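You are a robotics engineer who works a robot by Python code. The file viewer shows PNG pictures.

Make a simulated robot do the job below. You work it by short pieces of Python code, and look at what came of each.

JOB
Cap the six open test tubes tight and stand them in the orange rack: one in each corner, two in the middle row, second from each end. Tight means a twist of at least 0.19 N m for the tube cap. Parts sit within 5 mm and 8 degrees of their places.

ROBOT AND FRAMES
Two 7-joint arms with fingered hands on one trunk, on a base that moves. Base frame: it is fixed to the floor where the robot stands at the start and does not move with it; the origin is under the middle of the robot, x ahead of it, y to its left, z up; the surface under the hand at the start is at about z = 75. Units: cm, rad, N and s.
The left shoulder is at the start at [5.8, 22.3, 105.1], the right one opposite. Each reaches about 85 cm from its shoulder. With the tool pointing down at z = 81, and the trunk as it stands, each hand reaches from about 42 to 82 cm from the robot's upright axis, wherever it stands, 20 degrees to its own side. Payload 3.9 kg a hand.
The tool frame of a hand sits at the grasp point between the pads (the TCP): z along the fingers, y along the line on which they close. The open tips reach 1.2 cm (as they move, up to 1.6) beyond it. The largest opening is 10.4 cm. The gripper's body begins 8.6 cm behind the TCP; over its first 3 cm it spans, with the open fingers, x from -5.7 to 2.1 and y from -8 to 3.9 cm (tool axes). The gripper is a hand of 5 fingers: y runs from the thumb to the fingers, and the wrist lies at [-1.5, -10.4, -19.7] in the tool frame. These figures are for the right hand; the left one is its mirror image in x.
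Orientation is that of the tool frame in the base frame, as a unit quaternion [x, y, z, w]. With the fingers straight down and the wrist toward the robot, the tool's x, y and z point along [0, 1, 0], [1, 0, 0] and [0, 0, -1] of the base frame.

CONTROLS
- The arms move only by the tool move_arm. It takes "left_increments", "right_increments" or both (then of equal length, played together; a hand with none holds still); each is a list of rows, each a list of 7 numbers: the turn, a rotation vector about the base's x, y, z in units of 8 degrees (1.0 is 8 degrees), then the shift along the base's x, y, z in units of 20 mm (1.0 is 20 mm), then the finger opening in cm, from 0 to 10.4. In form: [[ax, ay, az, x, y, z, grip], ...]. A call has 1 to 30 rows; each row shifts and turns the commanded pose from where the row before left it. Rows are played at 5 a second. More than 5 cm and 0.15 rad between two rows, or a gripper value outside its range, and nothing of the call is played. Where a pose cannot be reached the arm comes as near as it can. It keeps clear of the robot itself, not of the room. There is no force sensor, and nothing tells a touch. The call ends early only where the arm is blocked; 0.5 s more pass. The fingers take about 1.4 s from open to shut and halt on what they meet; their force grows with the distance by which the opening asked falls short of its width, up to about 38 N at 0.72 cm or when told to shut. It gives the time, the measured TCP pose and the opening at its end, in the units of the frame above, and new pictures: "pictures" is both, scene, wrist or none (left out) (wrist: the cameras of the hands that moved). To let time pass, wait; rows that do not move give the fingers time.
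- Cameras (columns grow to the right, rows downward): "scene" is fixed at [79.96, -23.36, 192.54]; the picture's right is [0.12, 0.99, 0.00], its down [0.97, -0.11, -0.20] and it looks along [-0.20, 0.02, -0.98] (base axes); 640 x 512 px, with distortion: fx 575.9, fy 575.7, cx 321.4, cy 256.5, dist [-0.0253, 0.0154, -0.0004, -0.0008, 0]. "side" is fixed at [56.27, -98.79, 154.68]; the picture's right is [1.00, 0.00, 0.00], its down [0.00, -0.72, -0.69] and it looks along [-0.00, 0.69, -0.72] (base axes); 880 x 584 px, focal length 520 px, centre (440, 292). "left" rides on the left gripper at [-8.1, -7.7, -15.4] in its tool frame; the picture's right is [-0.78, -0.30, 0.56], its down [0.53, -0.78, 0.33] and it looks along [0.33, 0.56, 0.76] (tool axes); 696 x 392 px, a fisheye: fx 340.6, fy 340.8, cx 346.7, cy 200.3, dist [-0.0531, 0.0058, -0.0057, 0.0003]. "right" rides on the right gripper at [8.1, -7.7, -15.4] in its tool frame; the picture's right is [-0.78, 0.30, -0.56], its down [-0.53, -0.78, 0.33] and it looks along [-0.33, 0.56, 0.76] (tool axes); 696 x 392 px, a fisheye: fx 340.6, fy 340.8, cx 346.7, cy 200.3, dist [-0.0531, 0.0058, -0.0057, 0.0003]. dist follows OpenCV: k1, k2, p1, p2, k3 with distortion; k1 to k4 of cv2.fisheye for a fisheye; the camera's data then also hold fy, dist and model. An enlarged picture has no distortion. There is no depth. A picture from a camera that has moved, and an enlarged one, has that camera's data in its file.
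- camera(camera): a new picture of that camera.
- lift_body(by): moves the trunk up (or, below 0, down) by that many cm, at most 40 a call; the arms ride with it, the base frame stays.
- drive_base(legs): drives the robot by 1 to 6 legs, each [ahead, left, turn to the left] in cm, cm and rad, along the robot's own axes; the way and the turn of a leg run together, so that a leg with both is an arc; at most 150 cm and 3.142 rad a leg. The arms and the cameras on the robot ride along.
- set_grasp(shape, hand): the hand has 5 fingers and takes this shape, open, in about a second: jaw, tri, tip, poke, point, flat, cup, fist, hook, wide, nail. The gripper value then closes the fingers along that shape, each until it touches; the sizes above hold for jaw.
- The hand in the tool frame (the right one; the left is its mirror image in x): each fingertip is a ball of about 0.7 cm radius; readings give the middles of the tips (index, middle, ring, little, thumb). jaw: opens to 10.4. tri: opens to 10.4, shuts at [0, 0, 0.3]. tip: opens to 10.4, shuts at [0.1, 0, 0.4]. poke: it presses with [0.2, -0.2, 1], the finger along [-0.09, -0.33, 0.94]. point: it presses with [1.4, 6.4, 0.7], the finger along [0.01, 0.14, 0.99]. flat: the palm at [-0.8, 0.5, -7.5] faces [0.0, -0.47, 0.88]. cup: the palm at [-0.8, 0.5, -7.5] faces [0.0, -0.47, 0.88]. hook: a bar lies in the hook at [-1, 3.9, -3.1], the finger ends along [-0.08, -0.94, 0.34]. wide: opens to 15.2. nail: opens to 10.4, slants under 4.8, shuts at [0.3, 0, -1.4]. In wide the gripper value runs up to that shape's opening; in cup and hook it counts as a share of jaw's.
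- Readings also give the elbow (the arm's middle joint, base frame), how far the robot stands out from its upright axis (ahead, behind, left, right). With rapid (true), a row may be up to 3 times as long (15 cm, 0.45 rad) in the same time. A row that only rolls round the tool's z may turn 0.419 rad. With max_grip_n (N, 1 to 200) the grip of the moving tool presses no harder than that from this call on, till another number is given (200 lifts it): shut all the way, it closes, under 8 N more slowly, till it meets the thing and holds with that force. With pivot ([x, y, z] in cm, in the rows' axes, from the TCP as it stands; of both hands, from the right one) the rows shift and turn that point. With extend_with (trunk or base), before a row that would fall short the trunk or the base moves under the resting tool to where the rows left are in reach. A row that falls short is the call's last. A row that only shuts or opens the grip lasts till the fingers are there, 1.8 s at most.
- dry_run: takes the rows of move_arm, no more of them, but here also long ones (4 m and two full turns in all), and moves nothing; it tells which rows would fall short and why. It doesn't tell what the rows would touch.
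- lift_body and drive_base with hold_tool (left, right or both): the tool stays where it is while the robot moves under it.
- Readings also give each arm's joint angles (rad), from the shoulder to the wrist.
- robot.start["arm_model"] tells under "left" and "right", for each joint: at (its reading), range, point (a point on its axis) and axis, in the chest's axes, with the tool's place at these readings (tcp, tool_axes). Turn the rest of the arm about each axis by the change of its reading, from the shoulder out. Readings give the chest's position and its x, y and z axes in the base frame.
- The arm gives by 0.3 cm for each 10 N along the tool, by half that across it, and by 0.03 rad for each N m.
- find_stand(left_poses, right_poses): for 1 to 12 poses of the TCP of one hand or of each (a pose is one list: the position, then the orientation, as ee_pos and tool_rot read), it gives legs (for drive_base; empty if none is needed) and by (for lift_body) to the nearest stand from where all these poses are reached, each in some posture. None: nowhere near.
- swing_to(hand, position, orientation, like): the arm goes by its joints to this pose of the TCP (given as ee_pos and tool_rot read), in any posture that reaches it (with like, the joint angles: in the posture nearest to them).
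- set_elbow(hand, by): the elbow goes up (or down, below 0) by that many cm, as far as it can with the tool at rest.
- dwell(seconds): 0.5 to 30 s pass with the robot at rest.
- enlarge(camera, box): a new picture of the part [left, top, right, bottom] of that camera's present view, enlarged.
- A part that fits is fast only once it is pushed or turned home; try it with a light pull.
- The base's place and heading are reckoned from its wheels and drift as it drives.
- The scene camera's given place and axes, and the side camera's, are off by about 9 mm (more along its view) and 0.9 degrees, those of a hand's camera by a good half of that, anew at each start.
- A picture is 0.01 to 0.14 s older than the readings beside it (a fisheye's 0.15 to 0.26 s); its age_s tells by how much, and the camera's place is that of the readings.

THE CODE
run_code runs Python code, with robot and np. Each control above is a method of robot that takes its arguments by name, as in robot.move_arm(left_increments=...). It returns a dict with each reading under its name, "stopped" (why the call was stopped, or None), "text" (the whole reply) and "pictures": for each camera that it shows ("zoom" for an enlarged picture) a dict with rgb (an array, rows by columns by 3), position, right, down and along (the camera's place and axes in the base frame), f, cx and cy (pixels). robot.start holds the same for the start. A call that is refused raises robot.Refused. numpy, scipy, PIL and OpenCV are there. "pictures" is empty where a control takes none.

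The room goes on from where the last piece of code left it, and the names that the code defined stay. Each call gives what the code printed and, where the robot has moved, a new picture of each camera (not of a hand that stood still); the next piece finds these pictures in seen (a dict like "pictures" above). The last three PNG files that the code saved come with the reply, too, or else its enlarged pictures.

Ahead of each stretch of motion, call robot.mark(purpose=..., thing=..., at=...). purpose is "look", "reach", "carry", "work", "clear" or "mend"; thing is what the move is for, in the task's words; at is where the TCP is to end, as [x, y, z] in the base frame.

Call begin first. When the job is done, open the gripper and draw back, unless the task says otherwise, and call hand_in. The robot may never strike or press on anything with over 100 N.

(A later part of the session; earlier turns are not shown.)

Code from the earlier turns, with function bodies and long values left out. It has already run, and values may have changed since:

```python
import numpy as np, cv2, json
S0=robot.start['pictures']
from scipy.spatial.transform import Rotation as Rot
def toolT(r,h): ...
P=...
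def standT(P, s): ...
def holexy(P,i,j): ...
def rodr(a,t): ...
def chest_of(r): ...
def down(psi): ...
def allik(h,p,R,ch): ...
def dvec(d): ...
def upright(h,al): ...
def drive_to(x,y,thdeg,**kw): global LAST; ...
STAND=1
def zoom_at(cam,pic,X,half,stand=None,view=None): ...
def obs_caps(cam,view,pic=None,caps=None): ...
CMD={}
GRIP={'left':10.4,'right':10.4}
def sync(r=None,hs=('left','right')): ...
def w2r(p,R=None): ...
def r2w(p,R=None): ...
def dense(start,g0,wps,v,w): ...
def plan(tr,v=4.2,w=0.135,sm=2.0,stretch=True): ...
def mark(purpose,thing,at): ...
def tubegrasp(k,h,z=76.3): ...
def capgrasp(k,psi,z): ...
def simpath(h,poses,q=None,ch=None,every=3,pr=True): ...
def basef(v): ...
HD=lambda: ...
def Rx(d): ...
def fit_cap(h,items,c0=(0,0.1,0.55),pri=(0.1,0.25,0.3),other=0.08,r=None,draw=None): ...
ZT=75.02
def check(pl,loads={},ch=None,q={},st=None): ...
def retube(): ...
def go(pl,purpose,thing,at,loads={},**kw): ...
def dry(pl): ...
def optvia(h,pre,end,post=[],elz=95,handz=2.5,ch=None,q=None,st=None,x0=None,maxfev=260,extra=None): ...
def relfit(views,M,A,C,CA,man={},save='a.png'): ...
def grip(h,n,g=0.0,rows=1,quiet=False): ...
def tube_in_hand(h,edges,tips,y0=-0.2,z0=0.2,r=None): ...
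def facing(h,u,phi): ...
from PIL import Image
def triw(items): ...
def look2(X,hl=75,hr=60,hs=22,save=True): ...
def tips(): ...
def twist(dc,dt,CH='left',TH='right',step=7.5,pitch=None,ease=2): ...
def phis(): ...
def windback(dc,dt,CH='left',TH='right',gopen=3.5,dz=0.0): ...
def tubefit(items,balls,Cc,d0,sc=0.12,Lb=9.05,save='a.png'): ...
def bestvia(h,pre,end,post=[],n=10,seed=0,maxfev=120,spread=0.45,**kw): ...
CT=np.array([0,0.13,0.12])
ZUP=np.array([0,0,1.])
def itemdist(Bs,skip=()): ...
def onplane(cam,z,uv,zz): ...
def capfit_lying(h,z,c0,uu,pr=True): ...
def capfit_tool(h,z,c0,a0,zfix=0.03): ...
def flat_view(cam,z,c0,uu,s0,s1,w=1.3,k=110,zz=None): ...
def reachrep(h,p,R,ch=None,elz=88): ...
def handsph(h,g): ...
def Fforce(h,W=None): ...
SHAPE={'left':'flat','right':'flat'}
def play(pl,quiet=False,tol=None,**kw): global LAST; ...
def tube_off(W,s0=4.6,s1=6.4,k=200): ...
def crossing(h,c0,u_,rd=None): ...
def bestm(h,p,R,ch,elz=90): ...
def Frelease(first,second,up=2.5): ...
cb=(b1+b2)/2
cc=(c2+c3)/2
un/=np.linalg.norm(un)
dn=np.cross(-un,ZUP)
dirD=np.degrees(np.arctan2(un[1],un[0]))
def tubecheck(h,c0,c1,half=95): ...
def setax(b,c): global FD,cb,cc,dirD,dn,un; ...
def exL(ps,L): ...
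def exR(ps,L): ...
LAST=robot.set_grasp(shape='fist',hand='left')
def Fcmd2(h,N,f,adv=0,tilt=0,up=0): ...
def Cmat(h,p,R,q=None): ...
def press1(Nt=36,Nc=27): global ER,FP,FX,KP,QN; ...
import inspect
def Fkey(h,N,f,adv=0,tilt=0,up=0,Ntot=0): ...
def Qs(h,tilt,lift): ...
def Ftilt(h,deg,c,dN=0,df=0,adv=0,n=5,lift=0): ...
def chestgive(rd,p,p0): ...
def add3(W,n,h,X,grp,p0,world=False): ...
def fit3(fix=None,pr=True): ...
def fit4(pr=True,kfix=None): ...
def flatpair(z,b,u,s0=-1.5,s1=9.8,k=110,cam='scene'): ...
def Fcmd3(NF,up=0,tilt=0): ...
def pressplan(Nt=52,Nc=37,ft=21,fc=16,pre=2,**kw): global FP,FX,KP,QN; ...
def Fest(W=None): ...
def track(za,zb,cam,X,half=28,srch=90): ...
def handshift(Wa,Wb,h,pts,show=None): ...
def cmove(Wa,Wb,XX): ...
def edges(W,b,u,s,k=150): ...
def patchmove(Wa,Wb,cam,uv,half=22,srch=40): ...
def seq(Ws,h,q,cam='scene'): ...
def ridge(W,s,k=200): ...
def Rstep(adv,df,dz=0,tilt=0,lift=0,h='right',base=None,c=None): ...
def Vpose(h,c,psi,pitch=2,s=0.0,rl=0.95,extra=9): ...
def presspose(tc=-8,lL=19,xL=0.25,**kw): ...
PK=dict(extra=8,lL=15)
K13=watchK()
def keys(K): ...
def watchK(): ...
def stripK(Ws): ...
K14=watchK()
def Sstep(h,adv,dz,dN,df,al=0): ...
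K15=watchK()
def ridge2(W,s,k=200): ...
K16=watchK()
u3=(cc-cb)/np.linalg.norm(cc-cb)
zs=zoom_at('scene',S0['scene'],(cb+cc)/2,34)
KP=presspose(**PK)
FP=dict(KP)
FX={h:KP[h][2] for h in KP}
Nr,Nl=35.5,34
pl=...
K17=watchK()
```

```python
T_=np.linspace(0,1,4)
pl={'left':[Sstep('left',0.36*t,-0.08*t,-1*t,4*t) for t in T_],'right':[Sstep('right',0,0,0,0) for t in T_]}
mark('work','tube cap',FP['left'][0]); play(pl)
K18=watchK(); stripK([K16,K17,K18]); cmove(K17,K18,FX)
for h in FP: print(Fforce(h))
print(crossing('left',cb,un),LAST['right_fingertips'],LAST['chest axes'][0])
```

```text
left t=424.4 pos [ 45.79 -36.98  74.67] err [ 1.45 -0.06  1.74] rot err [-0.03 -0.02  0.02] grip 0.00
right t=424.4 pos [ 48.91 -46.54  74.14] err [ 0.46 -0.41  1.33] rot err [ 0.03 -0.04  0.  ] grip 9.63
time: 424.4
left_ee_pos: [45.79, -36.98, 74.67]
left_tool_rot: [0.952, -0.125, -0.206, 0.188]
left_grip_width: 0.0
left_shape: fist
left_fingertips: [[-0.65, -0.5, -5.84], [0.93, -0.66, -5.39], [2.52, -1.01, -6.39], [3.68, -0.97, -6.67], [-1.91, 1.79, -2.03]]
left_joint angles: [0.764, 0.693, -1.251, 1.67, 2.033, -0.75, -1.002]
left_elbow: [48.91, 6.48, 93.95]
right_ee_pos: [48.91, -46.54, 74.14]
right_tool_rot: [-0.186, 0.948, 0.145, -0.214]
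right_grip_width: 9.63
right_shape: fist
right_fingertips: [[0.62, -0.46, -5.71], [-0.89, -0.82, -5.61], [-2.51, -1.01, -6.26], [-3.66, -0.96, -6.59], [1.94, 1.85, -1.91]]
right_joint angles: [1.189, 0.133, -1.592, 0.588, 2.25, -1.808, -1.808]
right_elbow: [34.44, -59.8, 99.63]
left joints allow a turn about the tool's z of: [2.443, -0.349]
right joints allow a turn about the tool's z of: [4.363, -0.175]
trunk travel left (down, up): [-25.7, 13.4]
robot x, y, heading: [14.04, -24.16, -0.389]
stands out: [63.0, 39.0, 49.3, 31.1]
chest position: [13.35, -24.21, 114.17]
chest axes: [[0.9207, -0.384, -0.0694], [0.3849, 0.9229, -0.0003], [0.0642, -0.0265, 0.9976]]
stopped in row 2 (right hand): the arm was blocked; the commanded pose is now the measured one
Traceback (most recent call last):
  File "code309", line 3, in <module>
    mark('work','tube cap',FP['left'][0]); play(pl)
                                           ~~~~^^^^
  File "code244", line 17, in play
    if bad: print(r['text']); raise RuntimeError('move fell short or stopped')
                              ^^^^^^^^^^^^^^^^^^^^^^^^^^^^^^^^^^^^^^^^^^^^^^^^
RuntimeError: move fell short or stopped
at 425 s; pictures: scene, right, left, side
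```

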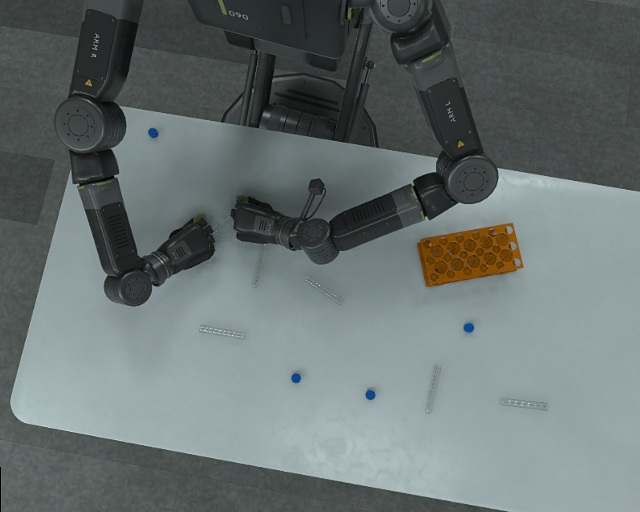

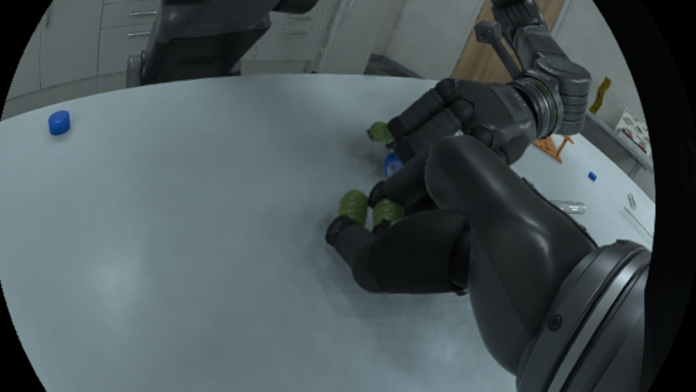

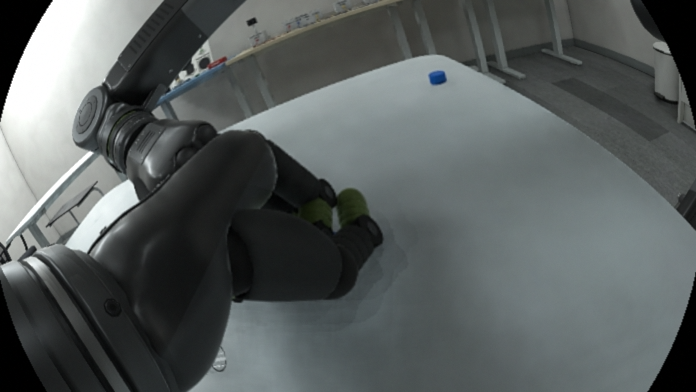

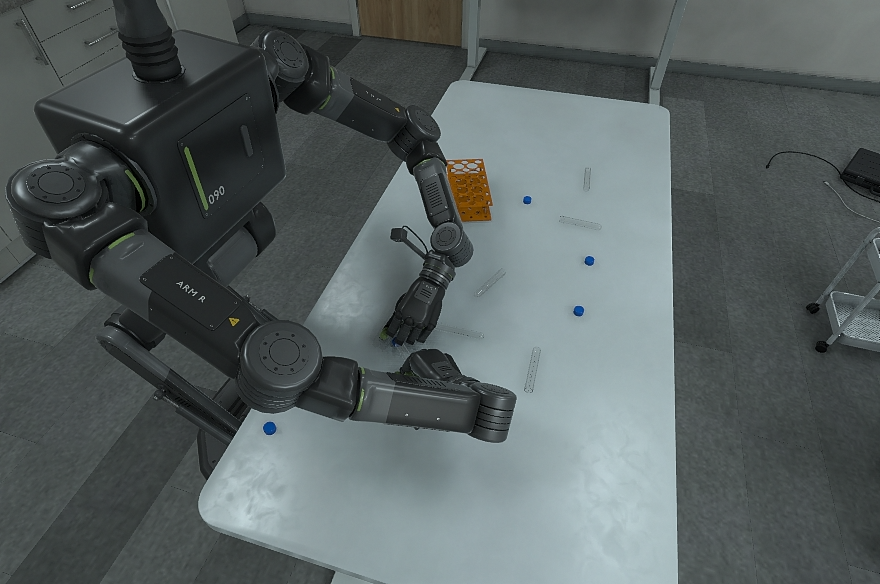

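```python
sync()
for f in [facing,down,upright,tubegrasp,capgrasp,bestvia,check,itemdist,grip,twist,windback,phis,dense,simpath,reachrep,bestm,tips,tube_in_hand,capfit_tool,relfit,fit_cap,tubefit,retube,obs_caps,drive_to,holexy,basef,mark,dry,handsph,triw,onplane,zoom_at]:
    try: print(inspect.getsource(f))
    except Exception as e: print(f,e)
```

```text
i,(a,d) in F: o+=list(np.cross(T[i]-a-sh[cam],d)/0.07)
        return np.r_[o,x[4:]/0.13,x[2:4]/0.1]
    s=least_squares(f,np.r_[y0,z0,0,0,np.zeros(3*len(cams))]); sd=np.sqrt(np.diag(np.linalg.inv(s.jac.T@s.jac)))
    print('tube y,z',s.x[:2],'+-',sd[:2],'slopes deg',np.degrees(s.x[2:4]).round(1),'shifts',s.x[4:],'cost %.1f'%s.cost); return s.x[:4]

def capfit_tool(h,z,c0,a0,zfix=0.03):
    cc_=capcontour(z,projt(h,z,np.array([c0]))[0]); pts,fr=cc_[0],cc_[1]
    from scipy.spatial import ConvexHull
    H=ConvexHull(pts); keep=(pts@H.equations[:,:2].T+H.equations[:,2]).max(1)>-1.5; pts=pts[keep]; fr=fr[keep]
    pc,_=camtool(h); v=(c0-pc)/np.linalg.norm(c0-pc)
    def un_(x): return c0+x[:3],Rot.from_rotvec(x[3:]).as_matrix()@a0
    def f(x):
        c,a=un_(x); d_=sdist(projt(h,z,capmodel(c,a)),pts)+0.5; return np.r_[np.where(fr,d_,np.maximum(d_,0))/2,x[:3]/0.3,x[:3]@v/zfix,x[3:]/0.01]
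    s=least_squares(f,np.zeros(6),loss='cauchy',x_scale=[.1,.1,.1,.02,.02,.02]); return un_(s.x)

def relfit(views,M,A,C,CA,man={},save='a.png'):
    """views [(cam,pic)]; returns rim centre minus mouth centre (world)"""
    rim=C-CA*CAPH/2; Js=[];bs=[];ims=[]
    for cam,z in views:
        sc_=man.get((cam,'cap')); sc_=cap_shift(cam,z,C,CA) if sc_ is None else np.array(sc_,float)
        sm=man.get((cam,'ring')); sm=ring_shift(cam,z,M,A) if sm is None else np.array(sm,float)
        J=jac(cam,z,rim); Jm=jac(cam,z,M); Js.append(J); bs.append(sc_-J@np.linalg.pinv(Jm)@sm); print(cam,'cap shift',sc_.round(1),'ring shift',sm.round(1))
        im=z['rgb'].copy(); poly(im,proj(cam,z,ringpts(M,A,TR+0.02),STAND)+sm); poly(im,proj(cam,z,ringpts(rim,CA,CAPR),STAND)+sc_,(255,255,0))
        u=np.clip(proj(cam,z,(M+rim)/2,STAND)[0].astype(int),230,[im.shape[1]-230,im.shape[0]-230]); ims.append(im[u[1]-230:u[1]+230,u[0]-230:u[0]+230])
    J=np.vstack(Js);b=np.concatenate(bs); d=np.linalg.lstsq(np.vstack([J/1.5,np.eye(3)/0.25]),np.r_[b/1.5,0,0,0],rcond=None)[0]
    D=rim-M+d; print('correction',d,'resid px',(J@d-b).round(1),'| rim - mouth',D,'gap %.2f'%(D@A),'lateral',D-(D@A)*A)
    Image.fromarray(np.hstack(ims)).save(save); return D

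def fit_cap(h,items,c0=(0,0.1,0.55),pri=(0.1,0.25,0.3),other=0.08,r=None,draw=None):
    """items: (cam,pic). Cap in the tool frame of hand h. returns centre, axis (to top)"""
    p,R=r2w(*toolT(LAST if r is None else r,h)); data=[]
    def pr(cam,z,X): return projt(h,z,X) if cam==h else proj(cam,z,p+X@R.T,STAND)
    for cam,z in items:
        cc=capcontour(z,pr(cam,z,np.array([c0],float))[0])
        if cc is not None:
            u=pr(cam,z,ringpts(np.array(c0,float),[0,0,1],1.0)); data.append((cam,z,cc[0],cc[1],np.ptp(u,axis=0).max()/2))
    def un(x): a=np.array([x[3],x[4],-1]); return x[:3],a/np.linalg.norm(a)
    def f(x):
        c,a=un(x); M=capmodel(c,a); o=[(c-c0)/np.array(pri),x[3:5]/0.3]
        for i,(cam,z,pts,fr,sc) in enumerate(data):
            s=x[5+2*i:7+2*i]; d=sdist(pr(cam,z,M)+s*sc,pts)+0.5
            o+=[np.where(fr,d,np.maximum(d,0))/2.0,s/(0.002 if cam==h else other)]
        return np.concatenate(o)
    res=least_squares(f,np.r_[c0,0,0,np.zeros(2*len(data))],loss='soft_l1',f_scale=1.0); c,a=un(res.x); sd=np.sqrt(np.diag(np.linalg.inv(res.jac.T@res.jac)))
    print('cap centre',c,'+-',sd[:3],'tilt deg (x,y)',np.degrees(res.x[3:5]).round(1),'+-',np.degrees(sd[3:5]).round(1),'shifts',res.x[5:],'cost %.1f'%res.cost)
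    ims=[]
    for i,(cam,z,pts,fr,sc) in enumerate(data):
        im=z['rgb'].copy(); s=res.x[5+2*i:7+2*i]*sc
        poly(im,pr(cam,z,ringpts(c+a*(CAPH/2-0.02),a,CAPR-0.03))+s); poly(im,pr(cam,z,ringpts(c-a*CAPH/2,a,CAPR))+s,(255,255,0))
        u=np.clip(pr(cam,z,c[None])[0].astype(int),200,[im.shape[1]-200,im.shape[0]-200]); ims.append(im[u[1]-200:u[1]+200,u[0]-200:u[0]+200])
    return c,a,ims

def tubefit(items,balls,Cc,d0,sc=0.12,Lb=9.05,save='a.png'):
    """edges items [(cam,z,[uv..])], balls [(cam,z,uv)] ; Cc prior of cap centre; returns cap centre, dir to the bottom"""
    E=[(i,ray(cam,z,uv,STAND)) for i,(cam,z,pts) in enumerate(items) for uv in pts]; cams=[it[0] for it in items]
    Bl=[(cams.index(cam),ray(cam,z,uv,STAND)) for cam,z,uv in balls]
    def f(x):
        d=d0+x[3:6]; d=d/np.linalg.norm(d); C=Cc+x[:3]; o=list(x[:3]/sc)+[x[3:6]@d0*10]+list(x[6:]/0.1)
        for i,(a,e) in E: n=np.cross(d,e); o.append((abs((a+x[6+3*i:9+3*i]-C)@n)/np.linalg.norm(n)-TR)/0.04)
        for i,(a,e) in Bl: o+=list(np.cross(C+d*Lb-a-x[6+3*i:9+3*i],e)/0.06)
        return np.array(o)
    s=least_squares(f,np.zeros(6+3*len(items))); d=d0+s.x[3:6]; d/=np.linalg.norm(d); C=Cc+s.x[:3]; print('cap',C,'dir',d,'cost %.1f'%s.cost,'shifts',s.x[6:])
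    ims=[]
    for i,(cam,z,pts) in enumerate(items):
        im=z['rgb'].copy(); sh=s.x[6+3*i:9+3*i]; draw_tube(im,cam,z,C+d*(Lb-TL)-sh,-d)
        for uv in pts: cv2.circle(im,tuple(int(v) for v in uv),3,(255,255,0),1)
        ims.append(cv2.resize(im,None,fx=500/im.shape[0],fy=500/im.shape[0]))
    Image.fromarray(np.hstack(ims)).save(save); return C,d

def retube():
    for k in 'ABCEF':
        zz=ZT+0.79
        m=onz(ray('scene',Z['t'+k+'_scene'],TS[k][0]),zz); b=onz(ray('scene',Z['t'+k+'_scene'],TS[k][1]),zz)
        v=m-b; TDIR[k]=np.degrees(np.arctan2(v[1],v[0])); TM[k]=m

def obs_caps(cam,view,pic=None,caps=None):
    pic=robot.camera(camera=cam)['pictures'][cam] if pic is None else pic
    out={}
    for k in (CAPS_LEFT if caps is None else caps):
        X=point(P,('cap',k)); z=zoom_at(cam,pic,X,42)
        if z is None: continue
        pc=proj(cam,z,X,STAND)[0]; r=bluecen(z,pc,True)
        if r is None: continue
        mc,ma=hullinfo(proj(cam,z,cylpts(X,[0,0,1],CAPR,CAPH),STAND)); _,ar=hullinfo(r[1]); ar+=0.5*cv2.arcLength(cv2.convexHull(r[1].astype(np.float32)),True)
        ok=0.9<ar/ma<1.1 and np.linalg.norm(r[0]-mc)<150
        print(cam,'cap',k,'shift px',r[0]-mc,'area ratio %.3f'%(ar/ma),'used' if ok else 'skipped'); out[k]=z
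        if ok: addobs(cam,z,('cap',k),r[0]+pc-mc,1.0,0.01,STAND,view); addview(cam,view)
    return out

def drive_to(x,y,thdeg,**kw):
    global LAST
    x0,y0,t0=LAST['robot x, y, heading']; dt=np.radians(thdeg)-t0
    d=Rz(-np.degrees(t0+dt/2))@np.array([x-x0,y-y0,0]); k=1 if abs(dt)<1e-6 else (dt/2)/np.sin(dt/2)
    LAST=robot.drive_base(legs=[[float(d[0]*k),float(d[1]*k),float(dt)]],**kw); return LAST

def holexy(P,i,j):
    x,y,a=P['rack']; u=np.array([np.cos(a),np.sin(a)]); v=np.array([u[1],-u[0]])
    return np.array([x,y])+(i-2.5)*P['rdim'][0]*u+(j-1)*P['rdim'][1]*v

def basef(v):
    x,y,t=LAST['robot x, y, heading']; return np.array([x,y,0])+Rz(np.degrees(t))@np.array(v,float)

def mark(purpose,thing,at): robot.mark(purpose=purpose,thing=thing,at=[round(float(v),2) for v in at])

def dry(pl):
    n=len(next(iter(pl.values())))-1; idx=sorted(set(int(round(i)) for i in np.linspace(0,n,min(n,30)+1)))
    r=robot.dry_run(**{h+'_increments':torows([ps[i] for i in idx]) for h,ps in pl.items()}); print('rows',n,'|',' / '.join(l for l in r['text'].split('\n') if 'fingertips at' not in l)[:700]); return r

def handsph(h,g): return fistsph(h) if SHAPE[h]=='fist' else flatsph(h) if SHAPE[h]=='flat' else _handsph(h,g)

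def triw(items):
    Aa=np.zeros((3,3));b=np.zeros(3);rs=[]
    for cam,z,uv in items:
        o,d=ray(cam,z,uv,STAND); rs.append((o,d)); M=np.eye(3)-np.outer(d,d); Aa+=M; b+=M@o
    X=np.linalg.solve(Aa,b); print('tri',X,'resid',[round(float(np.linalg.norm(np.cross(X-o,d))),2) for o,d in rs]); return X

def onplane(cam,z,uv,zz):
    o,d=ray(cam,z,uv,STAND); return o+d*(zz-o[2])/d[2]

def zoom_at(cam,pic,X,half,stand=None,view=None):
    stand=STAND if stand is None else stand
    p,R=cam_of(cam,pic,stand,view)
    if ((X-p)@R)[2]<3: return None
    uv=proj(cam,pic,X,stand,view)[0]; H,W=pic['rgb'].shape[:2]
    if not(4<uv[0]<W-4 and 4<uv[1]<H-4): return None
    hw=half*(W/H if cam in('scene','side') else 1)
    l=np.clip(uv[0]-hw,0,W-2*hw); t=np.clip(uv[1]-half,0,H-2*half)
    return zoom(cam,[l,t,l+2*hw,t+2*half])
at 425 s; pictures: none, as the robot has not moved
```

```python
ch=chest_of(LAST); hd=HD()
def Rup(al,roll=90): return rodr(dvec(al-90),np.radians(roll))@down(al-90)
print(Rup(68).round(2),upright('right',68).round(2))
def branchm(h,p,R,j,elz=88):
    o=allik(h,p,R,ch)
    if o is None: return -9
    Q,mar,el=o; return np.where(el[:,2]>elz,mar[0,j],-9).max()
for ah,la_,z in((40,0,88),(46,0,88),(46,8,88),(52,4,88),(40,8,88),(46,4,94)):
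    W=basef([ah,la_,z]); s='%d %d %d L:'%(ah,la_,z)
    for ps in range(45,-170,-15): s+=' %.1f'%max(-0.1,max(branchm('left',W+ZUP*4.4,down(hd+ps),j) for j in(0,1)))
    s+=' | R:'
    for al in range(0,150,15): s+=' %.1f'%max(-0.1,max(branchm('right',W,upright('right',hd+al),j) for j in(0,1)))
    print(s)
print(list(range(45,-170,-15)),list(range(0,150,15)))
```

```text
[[ 0.    0.93  0.37]
 [ 0.   -0.37  0.93]
 [ 1.   -0.   -0.  ]] [[ 0.    0.93  0.37]
 [ 0.   -0.37  0.93]
 [ 1.    0.    0.  ]]
40 0 88 L: 0.4 0.5 0.4 0.4 0.3 0.3 0.4 0.4 0.5 0.6 0.7 0.8 0.8 0.7 0.5 | R: -0.1 -0.1 0.1 0.4 0.4 0.4 0.5 0.7 0.8 0.6
46 0 88 L: 0.4 0.5 0.6 0.5 0.5 0.5 0.6 0.6 0.7 0.9 0.8 0.8 0.7 0.5 0.4 | R: -0.1 0.1 0.3 0.6 0.5 0.6 0.7 0.9 0.7 0.7
46 8 88 L: 0.5 0.5 0.4 0.4 0.4 0.4 0.5 0.6 0.7 0.8 0.9 0.8 0.6 0.5 0.4 | R: -0.0 0.1 0.3 0.6 0.6 0.7 0.8 1.0 0.7 0.6
52 4 88 L: 0.5 0.5 0.6 0.7 0.7 0.7 0.8 0.9 1.0 0.9 0.8 0.7 0.5 0.4 0.2 | R: 0.1 0.2 0.5 0.6 0.6 0.8 1.0 0.8 0.6 0.5
40 8 88 L: 0.4 0.3 0.2 0.2 0.2 0.2 0.3 0.3 0.4 0.5 0.7 0.8 0.7 0.6 0.5 | R: -0.1 -0.1 0.0 0.4 0.5 0.5 0.6 0.7 0.8 0.6
46 4 94 L: 0.5 0.5 0.5 0.5 0.5 0.5 0.5 0.6 0.7 0.8 0.8 0.7 0.6 0.5 0.4 | R: -0.1 0.0 0.3 0.5 0.4 0.5 0.6 0.8 0.8 0.7
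[45, 30, 15, 0, -15, -30, -45, -60, -75, -90, -105, -120, -135, -150, -165] [0, 15, 30, 45, 60, 75, 90, 105, 120, 135]
at 425 s; pictures: none, as the robot has not moved
```

```python
K18=watchK(); print([ridge2(K18,s) for s in(2.6,5.4)])
setax(cb-dn*0.45-un*0.3,cc+dn*0.1-un*0.3); QN=None
W=basef([46,4,88]); hd=HD()
gp=cb+un*5.0; RR=down(dirD-90); hov=np.r_[gp[:2],83.5]
RL=down(hd-95); wait=W+dvec(hd+90)*9+ZUP*9
pl=plan({'right':[(CMD['right'][0]+ZUP*2.0,CMD['right'][1],0.0,3),(hov,RR,0.0)],'left':[(CMD['left'][0]+ZUP*2.0,CMD['left'][1],0.0,3),(wait,RL,0.0)]},sm=2,stretch=False)
Bs=check(pl); itemdist(Bs)
for ps0,ps1 in((-95,40),(-95,-165)):
    L=simpath('left',[(W+ZUP*4.4,down(hd+a),0) for a in np.linspace(ps0,ps1,19)],q=simpath('left',pl['left'],pr=False)[-1][0],every=3)
```

```text
[[], []]
tail [ 51.8  -45.31] cap [ 47.52 -37.61] len 8.81 dir 119.0
left: arm-table 7.0 hand-table 1.4 rack 8.0(row 0) joint margin 0.66(j6) maxdq 0.11 ikerr 0.000 end q [ 1.45  0.8  -1.21  1.68  1.92 -1.35 -0.81] elbow [ 56.   6. 110.]
right: arm-table 7.5 hand-table 0.9 rack 37.5(row 17) joint margin 0.19(j6) maxdq 0.38 ikerr 0.000 end q [ 1.47  0.64 -1.76  2.12  0.84 -0.9   0.81] elbow [ 26. -73. 109.]
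left-right clearance [ 4.   4.   4.   4.   4.1  4.7  5.6  7.2  9.2 11.7 13.9 14.5 13.9 13.1 12.3 11.6 11.3 11.3]
left to loose parts 2.5 (row 0)
right to loose parts 9.0 (row 0)
left 0 [ 1.41  0.6  -1.3   1.65  1.78 -1.21 -0.68] el [ 57.  -0. 108.] err 0.000 dq 0.20
left 3 [ 1.43  0.67 -1.35  1.83  1.52 -1.05 -0.15] el [ 57.   2. 109.] err 0.000 dq 0.19
left 6 [ 1.45  0.68 -1.39  1.97  1.19 -1.09  0.45] el [ 57.   3. 109.] err 0.000 dq 0.20
left 9 [ 1.44  0.63 -1.41  2.05  0.93 -1.3   0.97] el [ 57.   1. 109.] err 0.000 dq 0.16
left 12 [ 1.45  0.51 -1.42  2.06  0.81 -1.6   1.39] el [ 58.  -3. 109.] err 0.000 dq 0.13
left 15 [ 1.44  0.38 -1.42  1.98  0.79 -1.88  1.74] el [ 58.  -7. 108.] err 0.000 dq 0.11
left 18 [ 1.61  0.27 -1.6   1.85  1.02 -1.95  2.19] el [ 58. -11. 113.] err 0.000 dq 0.16
left 0 [ 1.41  0.6  -1.3   1.65  1.78 -1.21 -0.68] el [ 57.  -0. 108.] err 0.000 dq 0.20
left 3 [ 1.41  0.54 -1.29  1.55  1.87 -1.32 -0.92] el [ 58.  -2. 108.] err 0.000 dq 0.07
left 6 [ 1.42  0.48 -1.28  1.45  1.93 -1.44 -1.13] el [ 58.  -4. 108.] err 0.000 dq 0.07
left 9 [ 1.43  0.41 -1.29  1.35  1.97 -1.57 -1.32] el [ 58.  -6. 108.] err 0.000 dq 0.06
left 12 [ 1.45  0.34 -1.3   1.26  1.99 -1.69 -1.51] el [ 58.  -8. 108.] err 0.000 dq 0.06
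left 15 [ 1.47  0.28 -1.32  1.17  1.98 -1.81 -1.69] el [ 57. -11. 109.] err 0.000 dq 0.06
left 18 [ 1.49  0.21 -1.34  1.1   1.97 -1.92 -1.87] el [ 57. -13. 109.] err 0.000 dq 0.06
at 425 s; pictures: 1316_zoom.png, 1317_zoom.png
```

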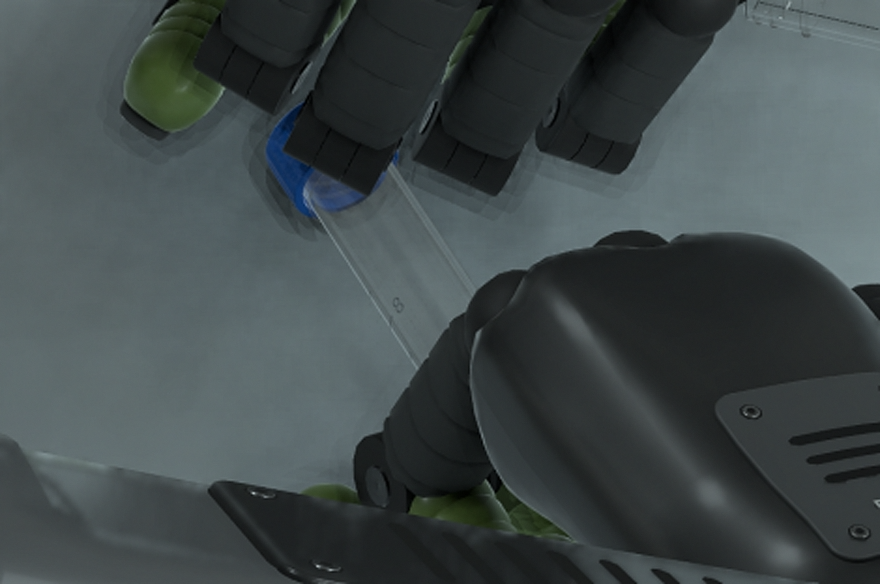

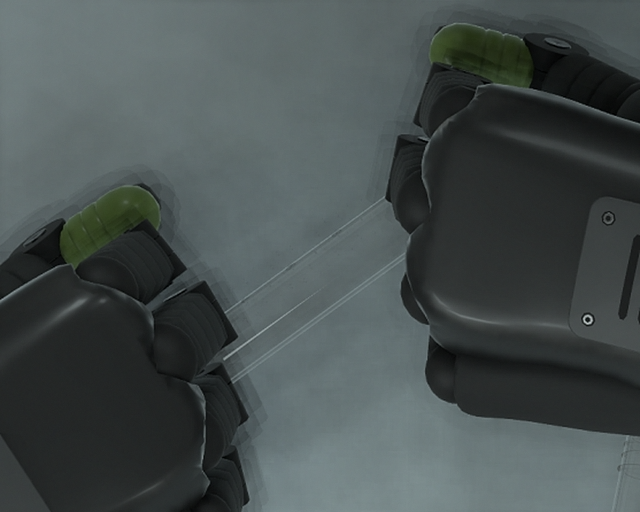

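```python
pl=plan({'right':[(CMD['right'][0]+ZUP*2.0,CMD['right'][1],0.0,3),(hov,RR,0.0,14)],'left':[(CMD['left'][0]+ZUP*2.0,CMD['left'][1],0.0,3),(wait,RL,0.0,12)]},sm=2,stretch=False)
go(pl,'clear','test tube',hov)
mark('reach','test tube',hov)
LAST=robot.set_grasp(shape='tri',hand='right'); SHAPE['right']='tri'; GRIP['right']=10.4
LAST=robot.set_grasp(shape='tri',hand='left'); SHAPE['left']='tri'; GRIP['left']=10.4
Z=look2((cb+cc)/2,hl=50,hr=75,hs=20); print(LAST['right_joint angles'],LAST['left_joint angles'],LAST['left_grip_width'],LAST['right_grip_width'])
```

```text
rows 19 | every row is in reach
right t=429.0 pos [ 49.05 -40.71  83.34] err [-0.32  0.23 -0.16] rot err [0.01 0.01 0.  ] grip 9.63
left t=429.0 pos [ 61.27 -29.5   96.57] err [-0.26  0.08 -0.43] rot err [0.01 0.01 0.  ] grip 0.00
[1.478, 0.637, -1.78, 2.121, 0.846, -0.881, 0.826] [1.431, 0.794, -1.203, 1.679, 1.913, -1.358, -0.798] 9.32 10.33
at 432 s; pictures: scene, right, left, side, a.png, b.png
```

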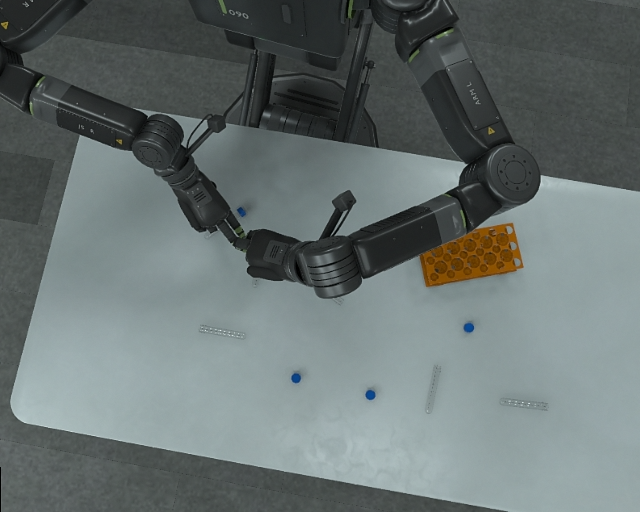

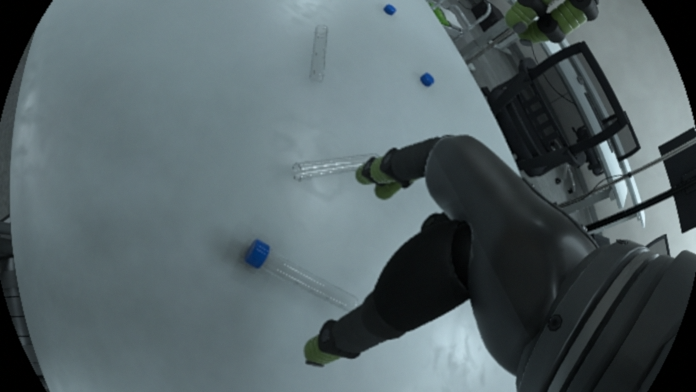

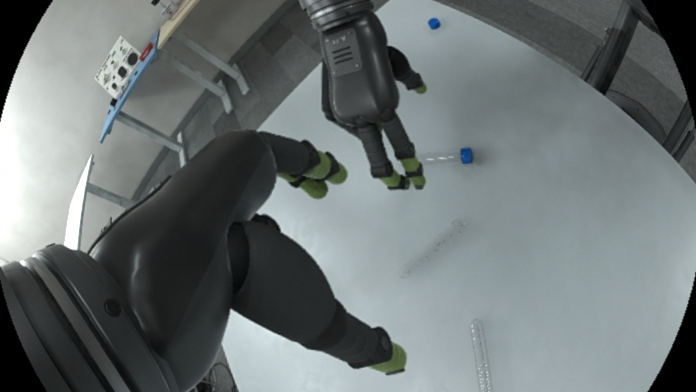

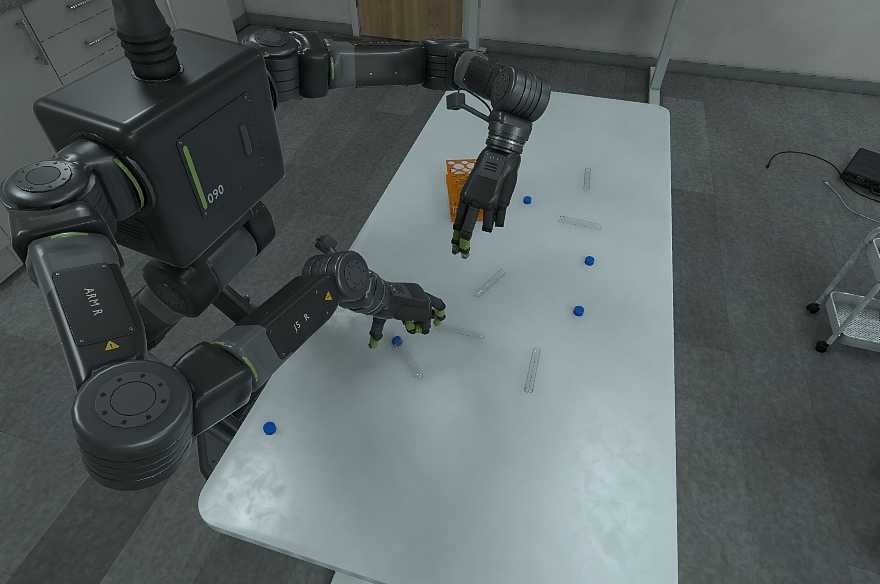

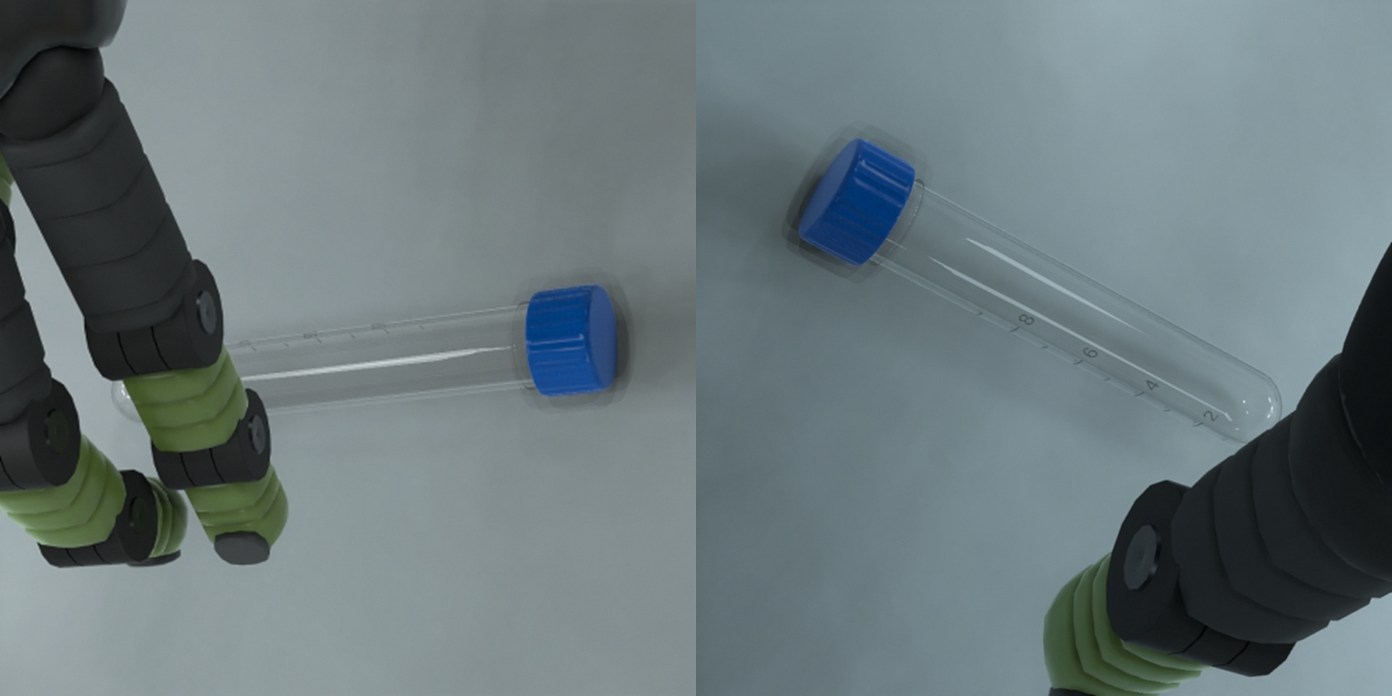

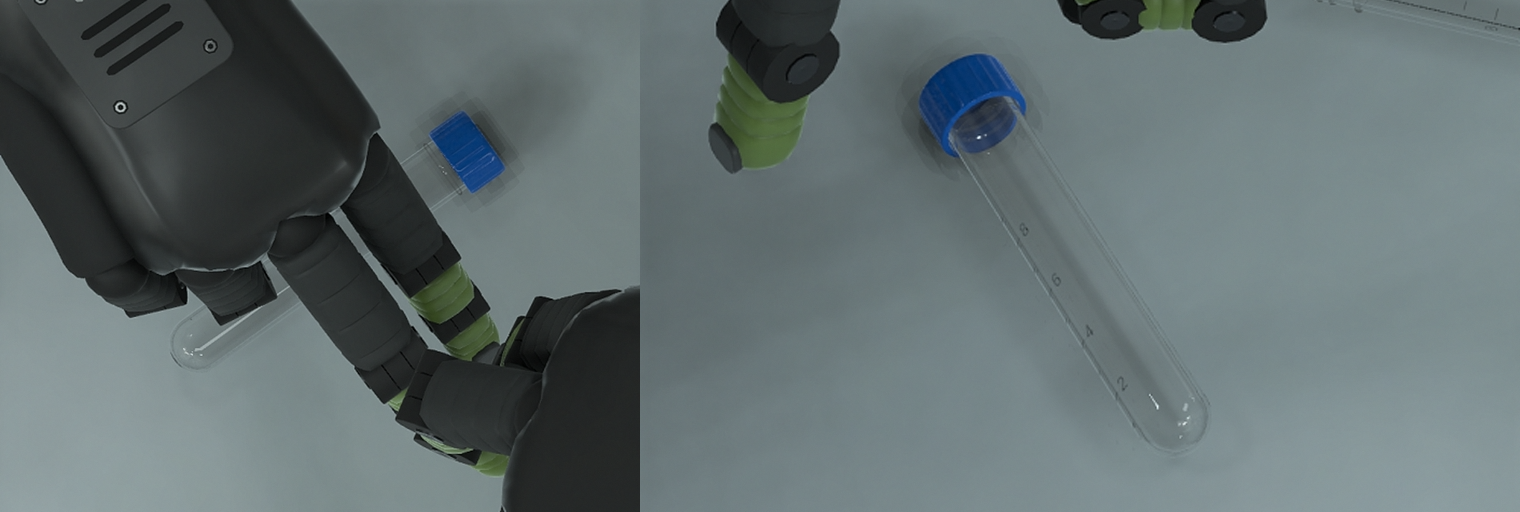

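```python
print(standT(P,STAND), P['stand1'])
cs={cam:capfit_lying(cam,Z[cam],onplane(cam,Z[cam],uv,ZT+0.98),un)[0] for cam,uv in(('left',(570,340)),('right',(855-696,200)),('side',(972-640,100+36)),('scene',(468,152)))}
bs={cam:onplane(cam,Z[cam],uv,ZT+0.775) for cam,uv in(('right',(1243-696,403)),('side',(1175-640,418+36)),('scene',(197,342)))}; print(bs)
```

```text
(array([[ 1., -0.,  0.],
       [ 0.,  1.,  0.],
       [ 0.,  0.,  1.]]), array([ 0.06, -0.19,  0.  ])) [0.1  0.04 0.  ]
left cap [ 47.19 -37.32  75.99] dir 119.3 cost 8.0
right cap [ 47.35 -37.6   75.99] dir 121.0 cost 13.0
side cap [ 47.17 -37.49  75.99] dir 119.9 cost 13.0
scene cap [ 47.19 -37.51  75.99] dir 120.1 cost 1.4
{'right': array([ 51.77, -45.09,  75.8 ]), 'side': array([ 51.64, -45.07,  75.8 ]), 'scene': array([ 51.56, -45.08,  75.8 ])}
at 432 s; pictures: none, as the robot has not moved
```

```python
def trim(h,k=0.5):
    p,R=toolT(LAST,h); pc,Rc=CMD[h]; CMD[h]=(pc+k*(p-pc),Rot.from_rotvec(k*Rot.from_matrix(R@Rc.T).as_rotvec()).as_matrix()@Rc)
for h in CMD: trim(h,0.85)
setax(np.array([51.68,-45.08]),np.array([47.25,-37.51]))
def pickpose(g_,dirn,z,h='right'):
    R=down(dirn-(90 if h=='right' else -90)); p=w2r(np.r_[g_[:2],z])+R@[0,0.15,0]; return p,R@Rx(-1.0)
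pg,Rg=pickpose(cb+un*4.8,dirD,76.27)
pl=plan({'right':[(pg+ZUP*2.6,Rg,3.6,5),(pg+ZUP*0.4,Rg,3.1,2),(pg,Rg,3.0,2)]},sm=1.5); Bs=check(pl); itemdist(Bs)
go(pl,'reach','test tube',pg); p_,R_=toolT(LAST,'right'); print(R_.T@(w2r(cb+un*4.8)-p_))
```

```text
tail [ 51.68 -45.08] cap [ 47.25 -37.51] len 8.77 dir 120.3
right: arm-table 16.3 hand-table 0.1 rack 34.8(row 0) joint margin 0.39(j4) maxdq 0.03 ikerr 0.000 end q [ 1.32  0.62 -1.83  2.01  0.64 -0.77  0.82] elbow [ 26. -72. 105.]
left-right clearance [ 6.6  6.8  7.2  7.7  8.2  8.8  9.4 10.1 10.8 11.1 11.2 11.3]
left to loose parts 18.8 (row 0)
right to loose parts 4.3 (row 11)
rows 11 | every row is in reach
right t=437.0 pos [ 49.04 -40.79  76.18] err [-0.13  0.07 -0.09] rot err [ 0.    0.01 -0.  ] grip 3.03
[-0.12 -0.08  0.38]
at 437 s; pictures: scene, right, side
```

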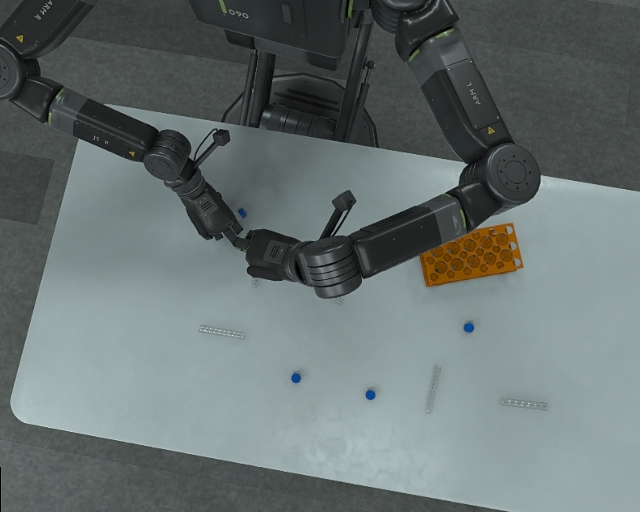

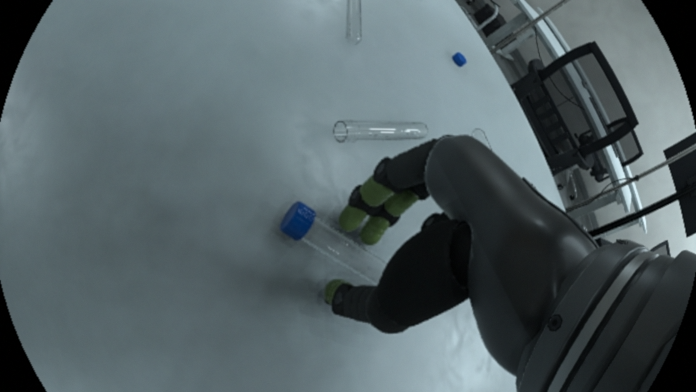

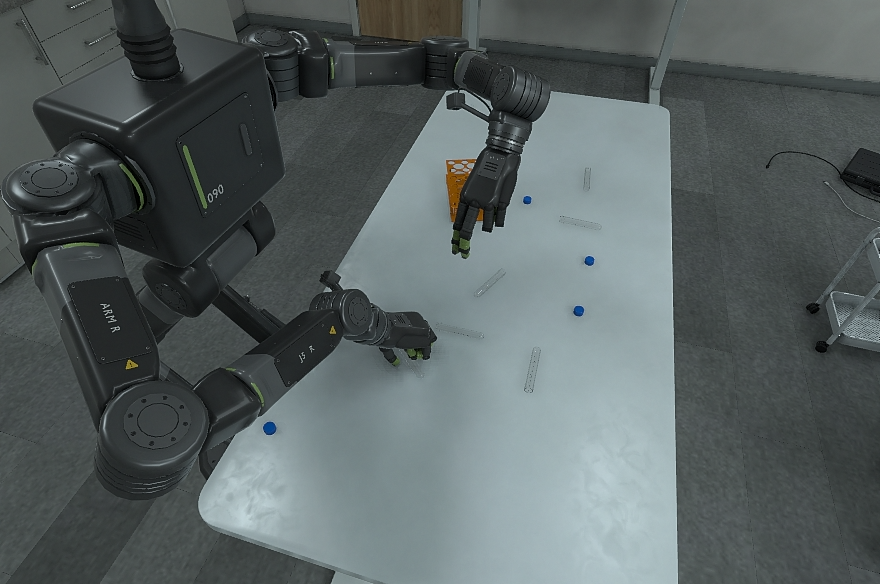

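```python
mark('reach','test tube',pg); grip('right',8); tips(); assert 0.7<LAST['right_grip_width']<1.5
TG=np.array([0,-0.1,0.35]); LOADR={'right':((4.3,-.1,.35),(-4.9,-.1,.35))}
p,R=CMD['right']; RU=upright('right',hd+95); pU=W-RU@TG
wr=optvia('right',[(p+ZUP*0.5,R,0.0,2),(p+ZUP*3.0,R,0.0,2)],(pU,RU,0.0),elz=92,maxfev=100)
RL=down(hd-95); pLh=W+ZUP*(4.0+3.0)-RL@CT
pl=plan({'right':wr,'left':[(None,None,6.0,10),(pLh+ZUP*2,RL,3.8,8),(pLh,RL,3.6,2)]},sm=2); Bs=check(pl,loads=LOADR); itemdist(Bs); print(len(pl['left']),CT)
```

```text
right t=439.3 pos [ 49.09 -40.87  76.23] err [-0.08 -0.01 -0.04] rot err [ 0.    0.01 -0.  ] grip 1.06
left w 9.68 [[-0.96, 5.77, 0.24], [1.0, 5.92, 0.46], [0.03, -5.93, 0.16]]
right w 1.06 [[0.9, 1.08, 0.4], [-0.82, 1.12, 0.41], [0.01, -1.48, 0.34]]
right via [0. 0. 0. 0. 0. 0.] cost 0.31
left: arm-table 27.1 hand-table 19.0 rack 22.2(row 22) joint margin 0.65(j6) maxdq 0.03 ikerr 0.000 end q [ 1.44  0.59 -1.26  1.64  1.8  -1.26 -0.66] elbow [ 58.  -0. 109.]
right: arm-table 7.0 hand-table -0.1 rack 34.9(row 12) joint margin 0.46(j4) maxdq 0.15 ikerr 0.000 end q [ 1.17  0.66 -1.86  1.71  1.51  0.53  1.19] elbow [ 23. -72. 101.]
left-right clearance [11.3 11.3 11.2 11.1 10.8 10.3  9.8  9.7  9.8  9.9 10.1 10.   9.6  9.1  8.4  7.6  6.4  5.5  4.8  4.1  2.9  2.   1.8]
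left to loose parts 17.4 (row 22)
right to loose parts 4.9 (row 0)
23 [0.   0.13 0.12]
at 439 s; pictures: scene, right, side
```

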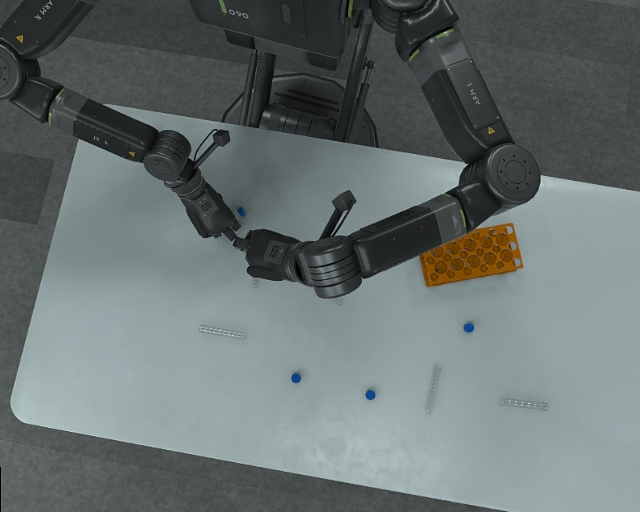

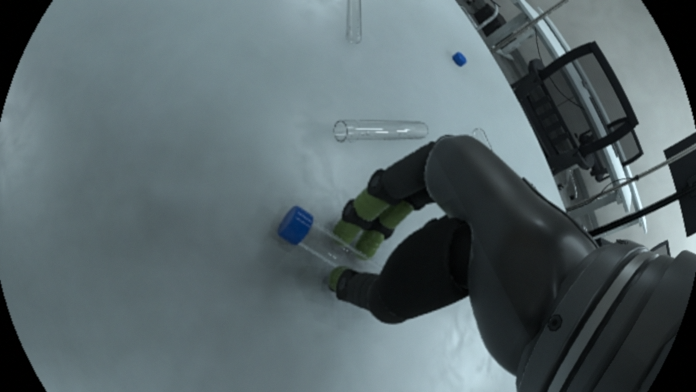

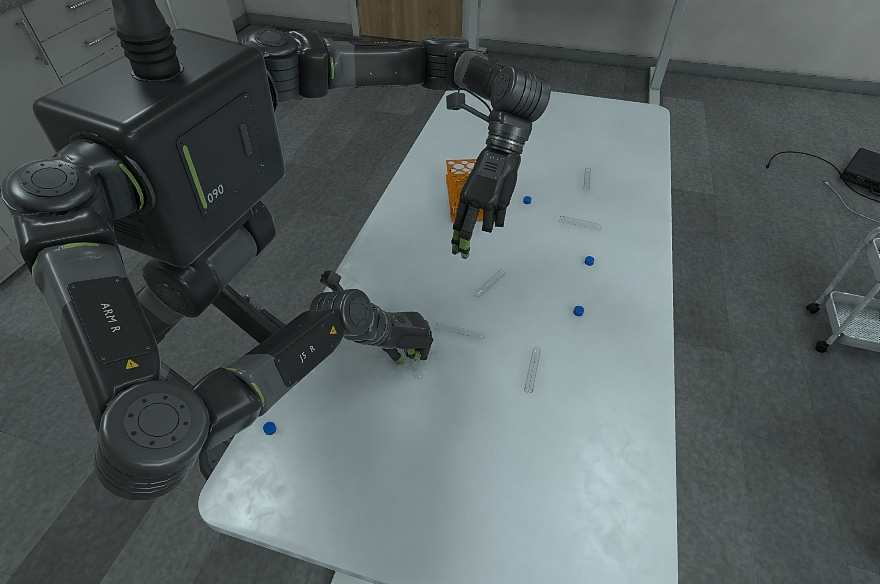

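```python
go(pl,'carry','test tube',pU); tips(); print(LAST['right_joint angles'])
Z=look2(r2w(W+ZUP*3),hl=60,hr=70,hs=20)
```

```text
rows 22 | every row is in reach
right t=451.3 pos [ 58.12 -38.27  88.04] err [ 0.01 -0.    0.04] rot err [0.01 0.   0.  ] grip 0.82
left t=451.3 pos [ 58.21 -37.68  94.97] err [ 0.03  0.11 -0.15] rot err [ 0.   -0.01  0.01] grip 3.60
left w 3.60 [[-0.95, 2.51, 0.38], [0.92, 2.45, 0.39], [0.04, -2.66, 0.28]]
right w 0.82 [[0.83, 1.05, 0.4], [-0.93, 0.99, 0.34], [0.01, -1.48, 0.34]]
[1.098, 0.67, -1.751, 1.719, 1.47, 0.454, 1.178]
at 451 s; pictures: scene, right, left, side, a.png, b.png
```

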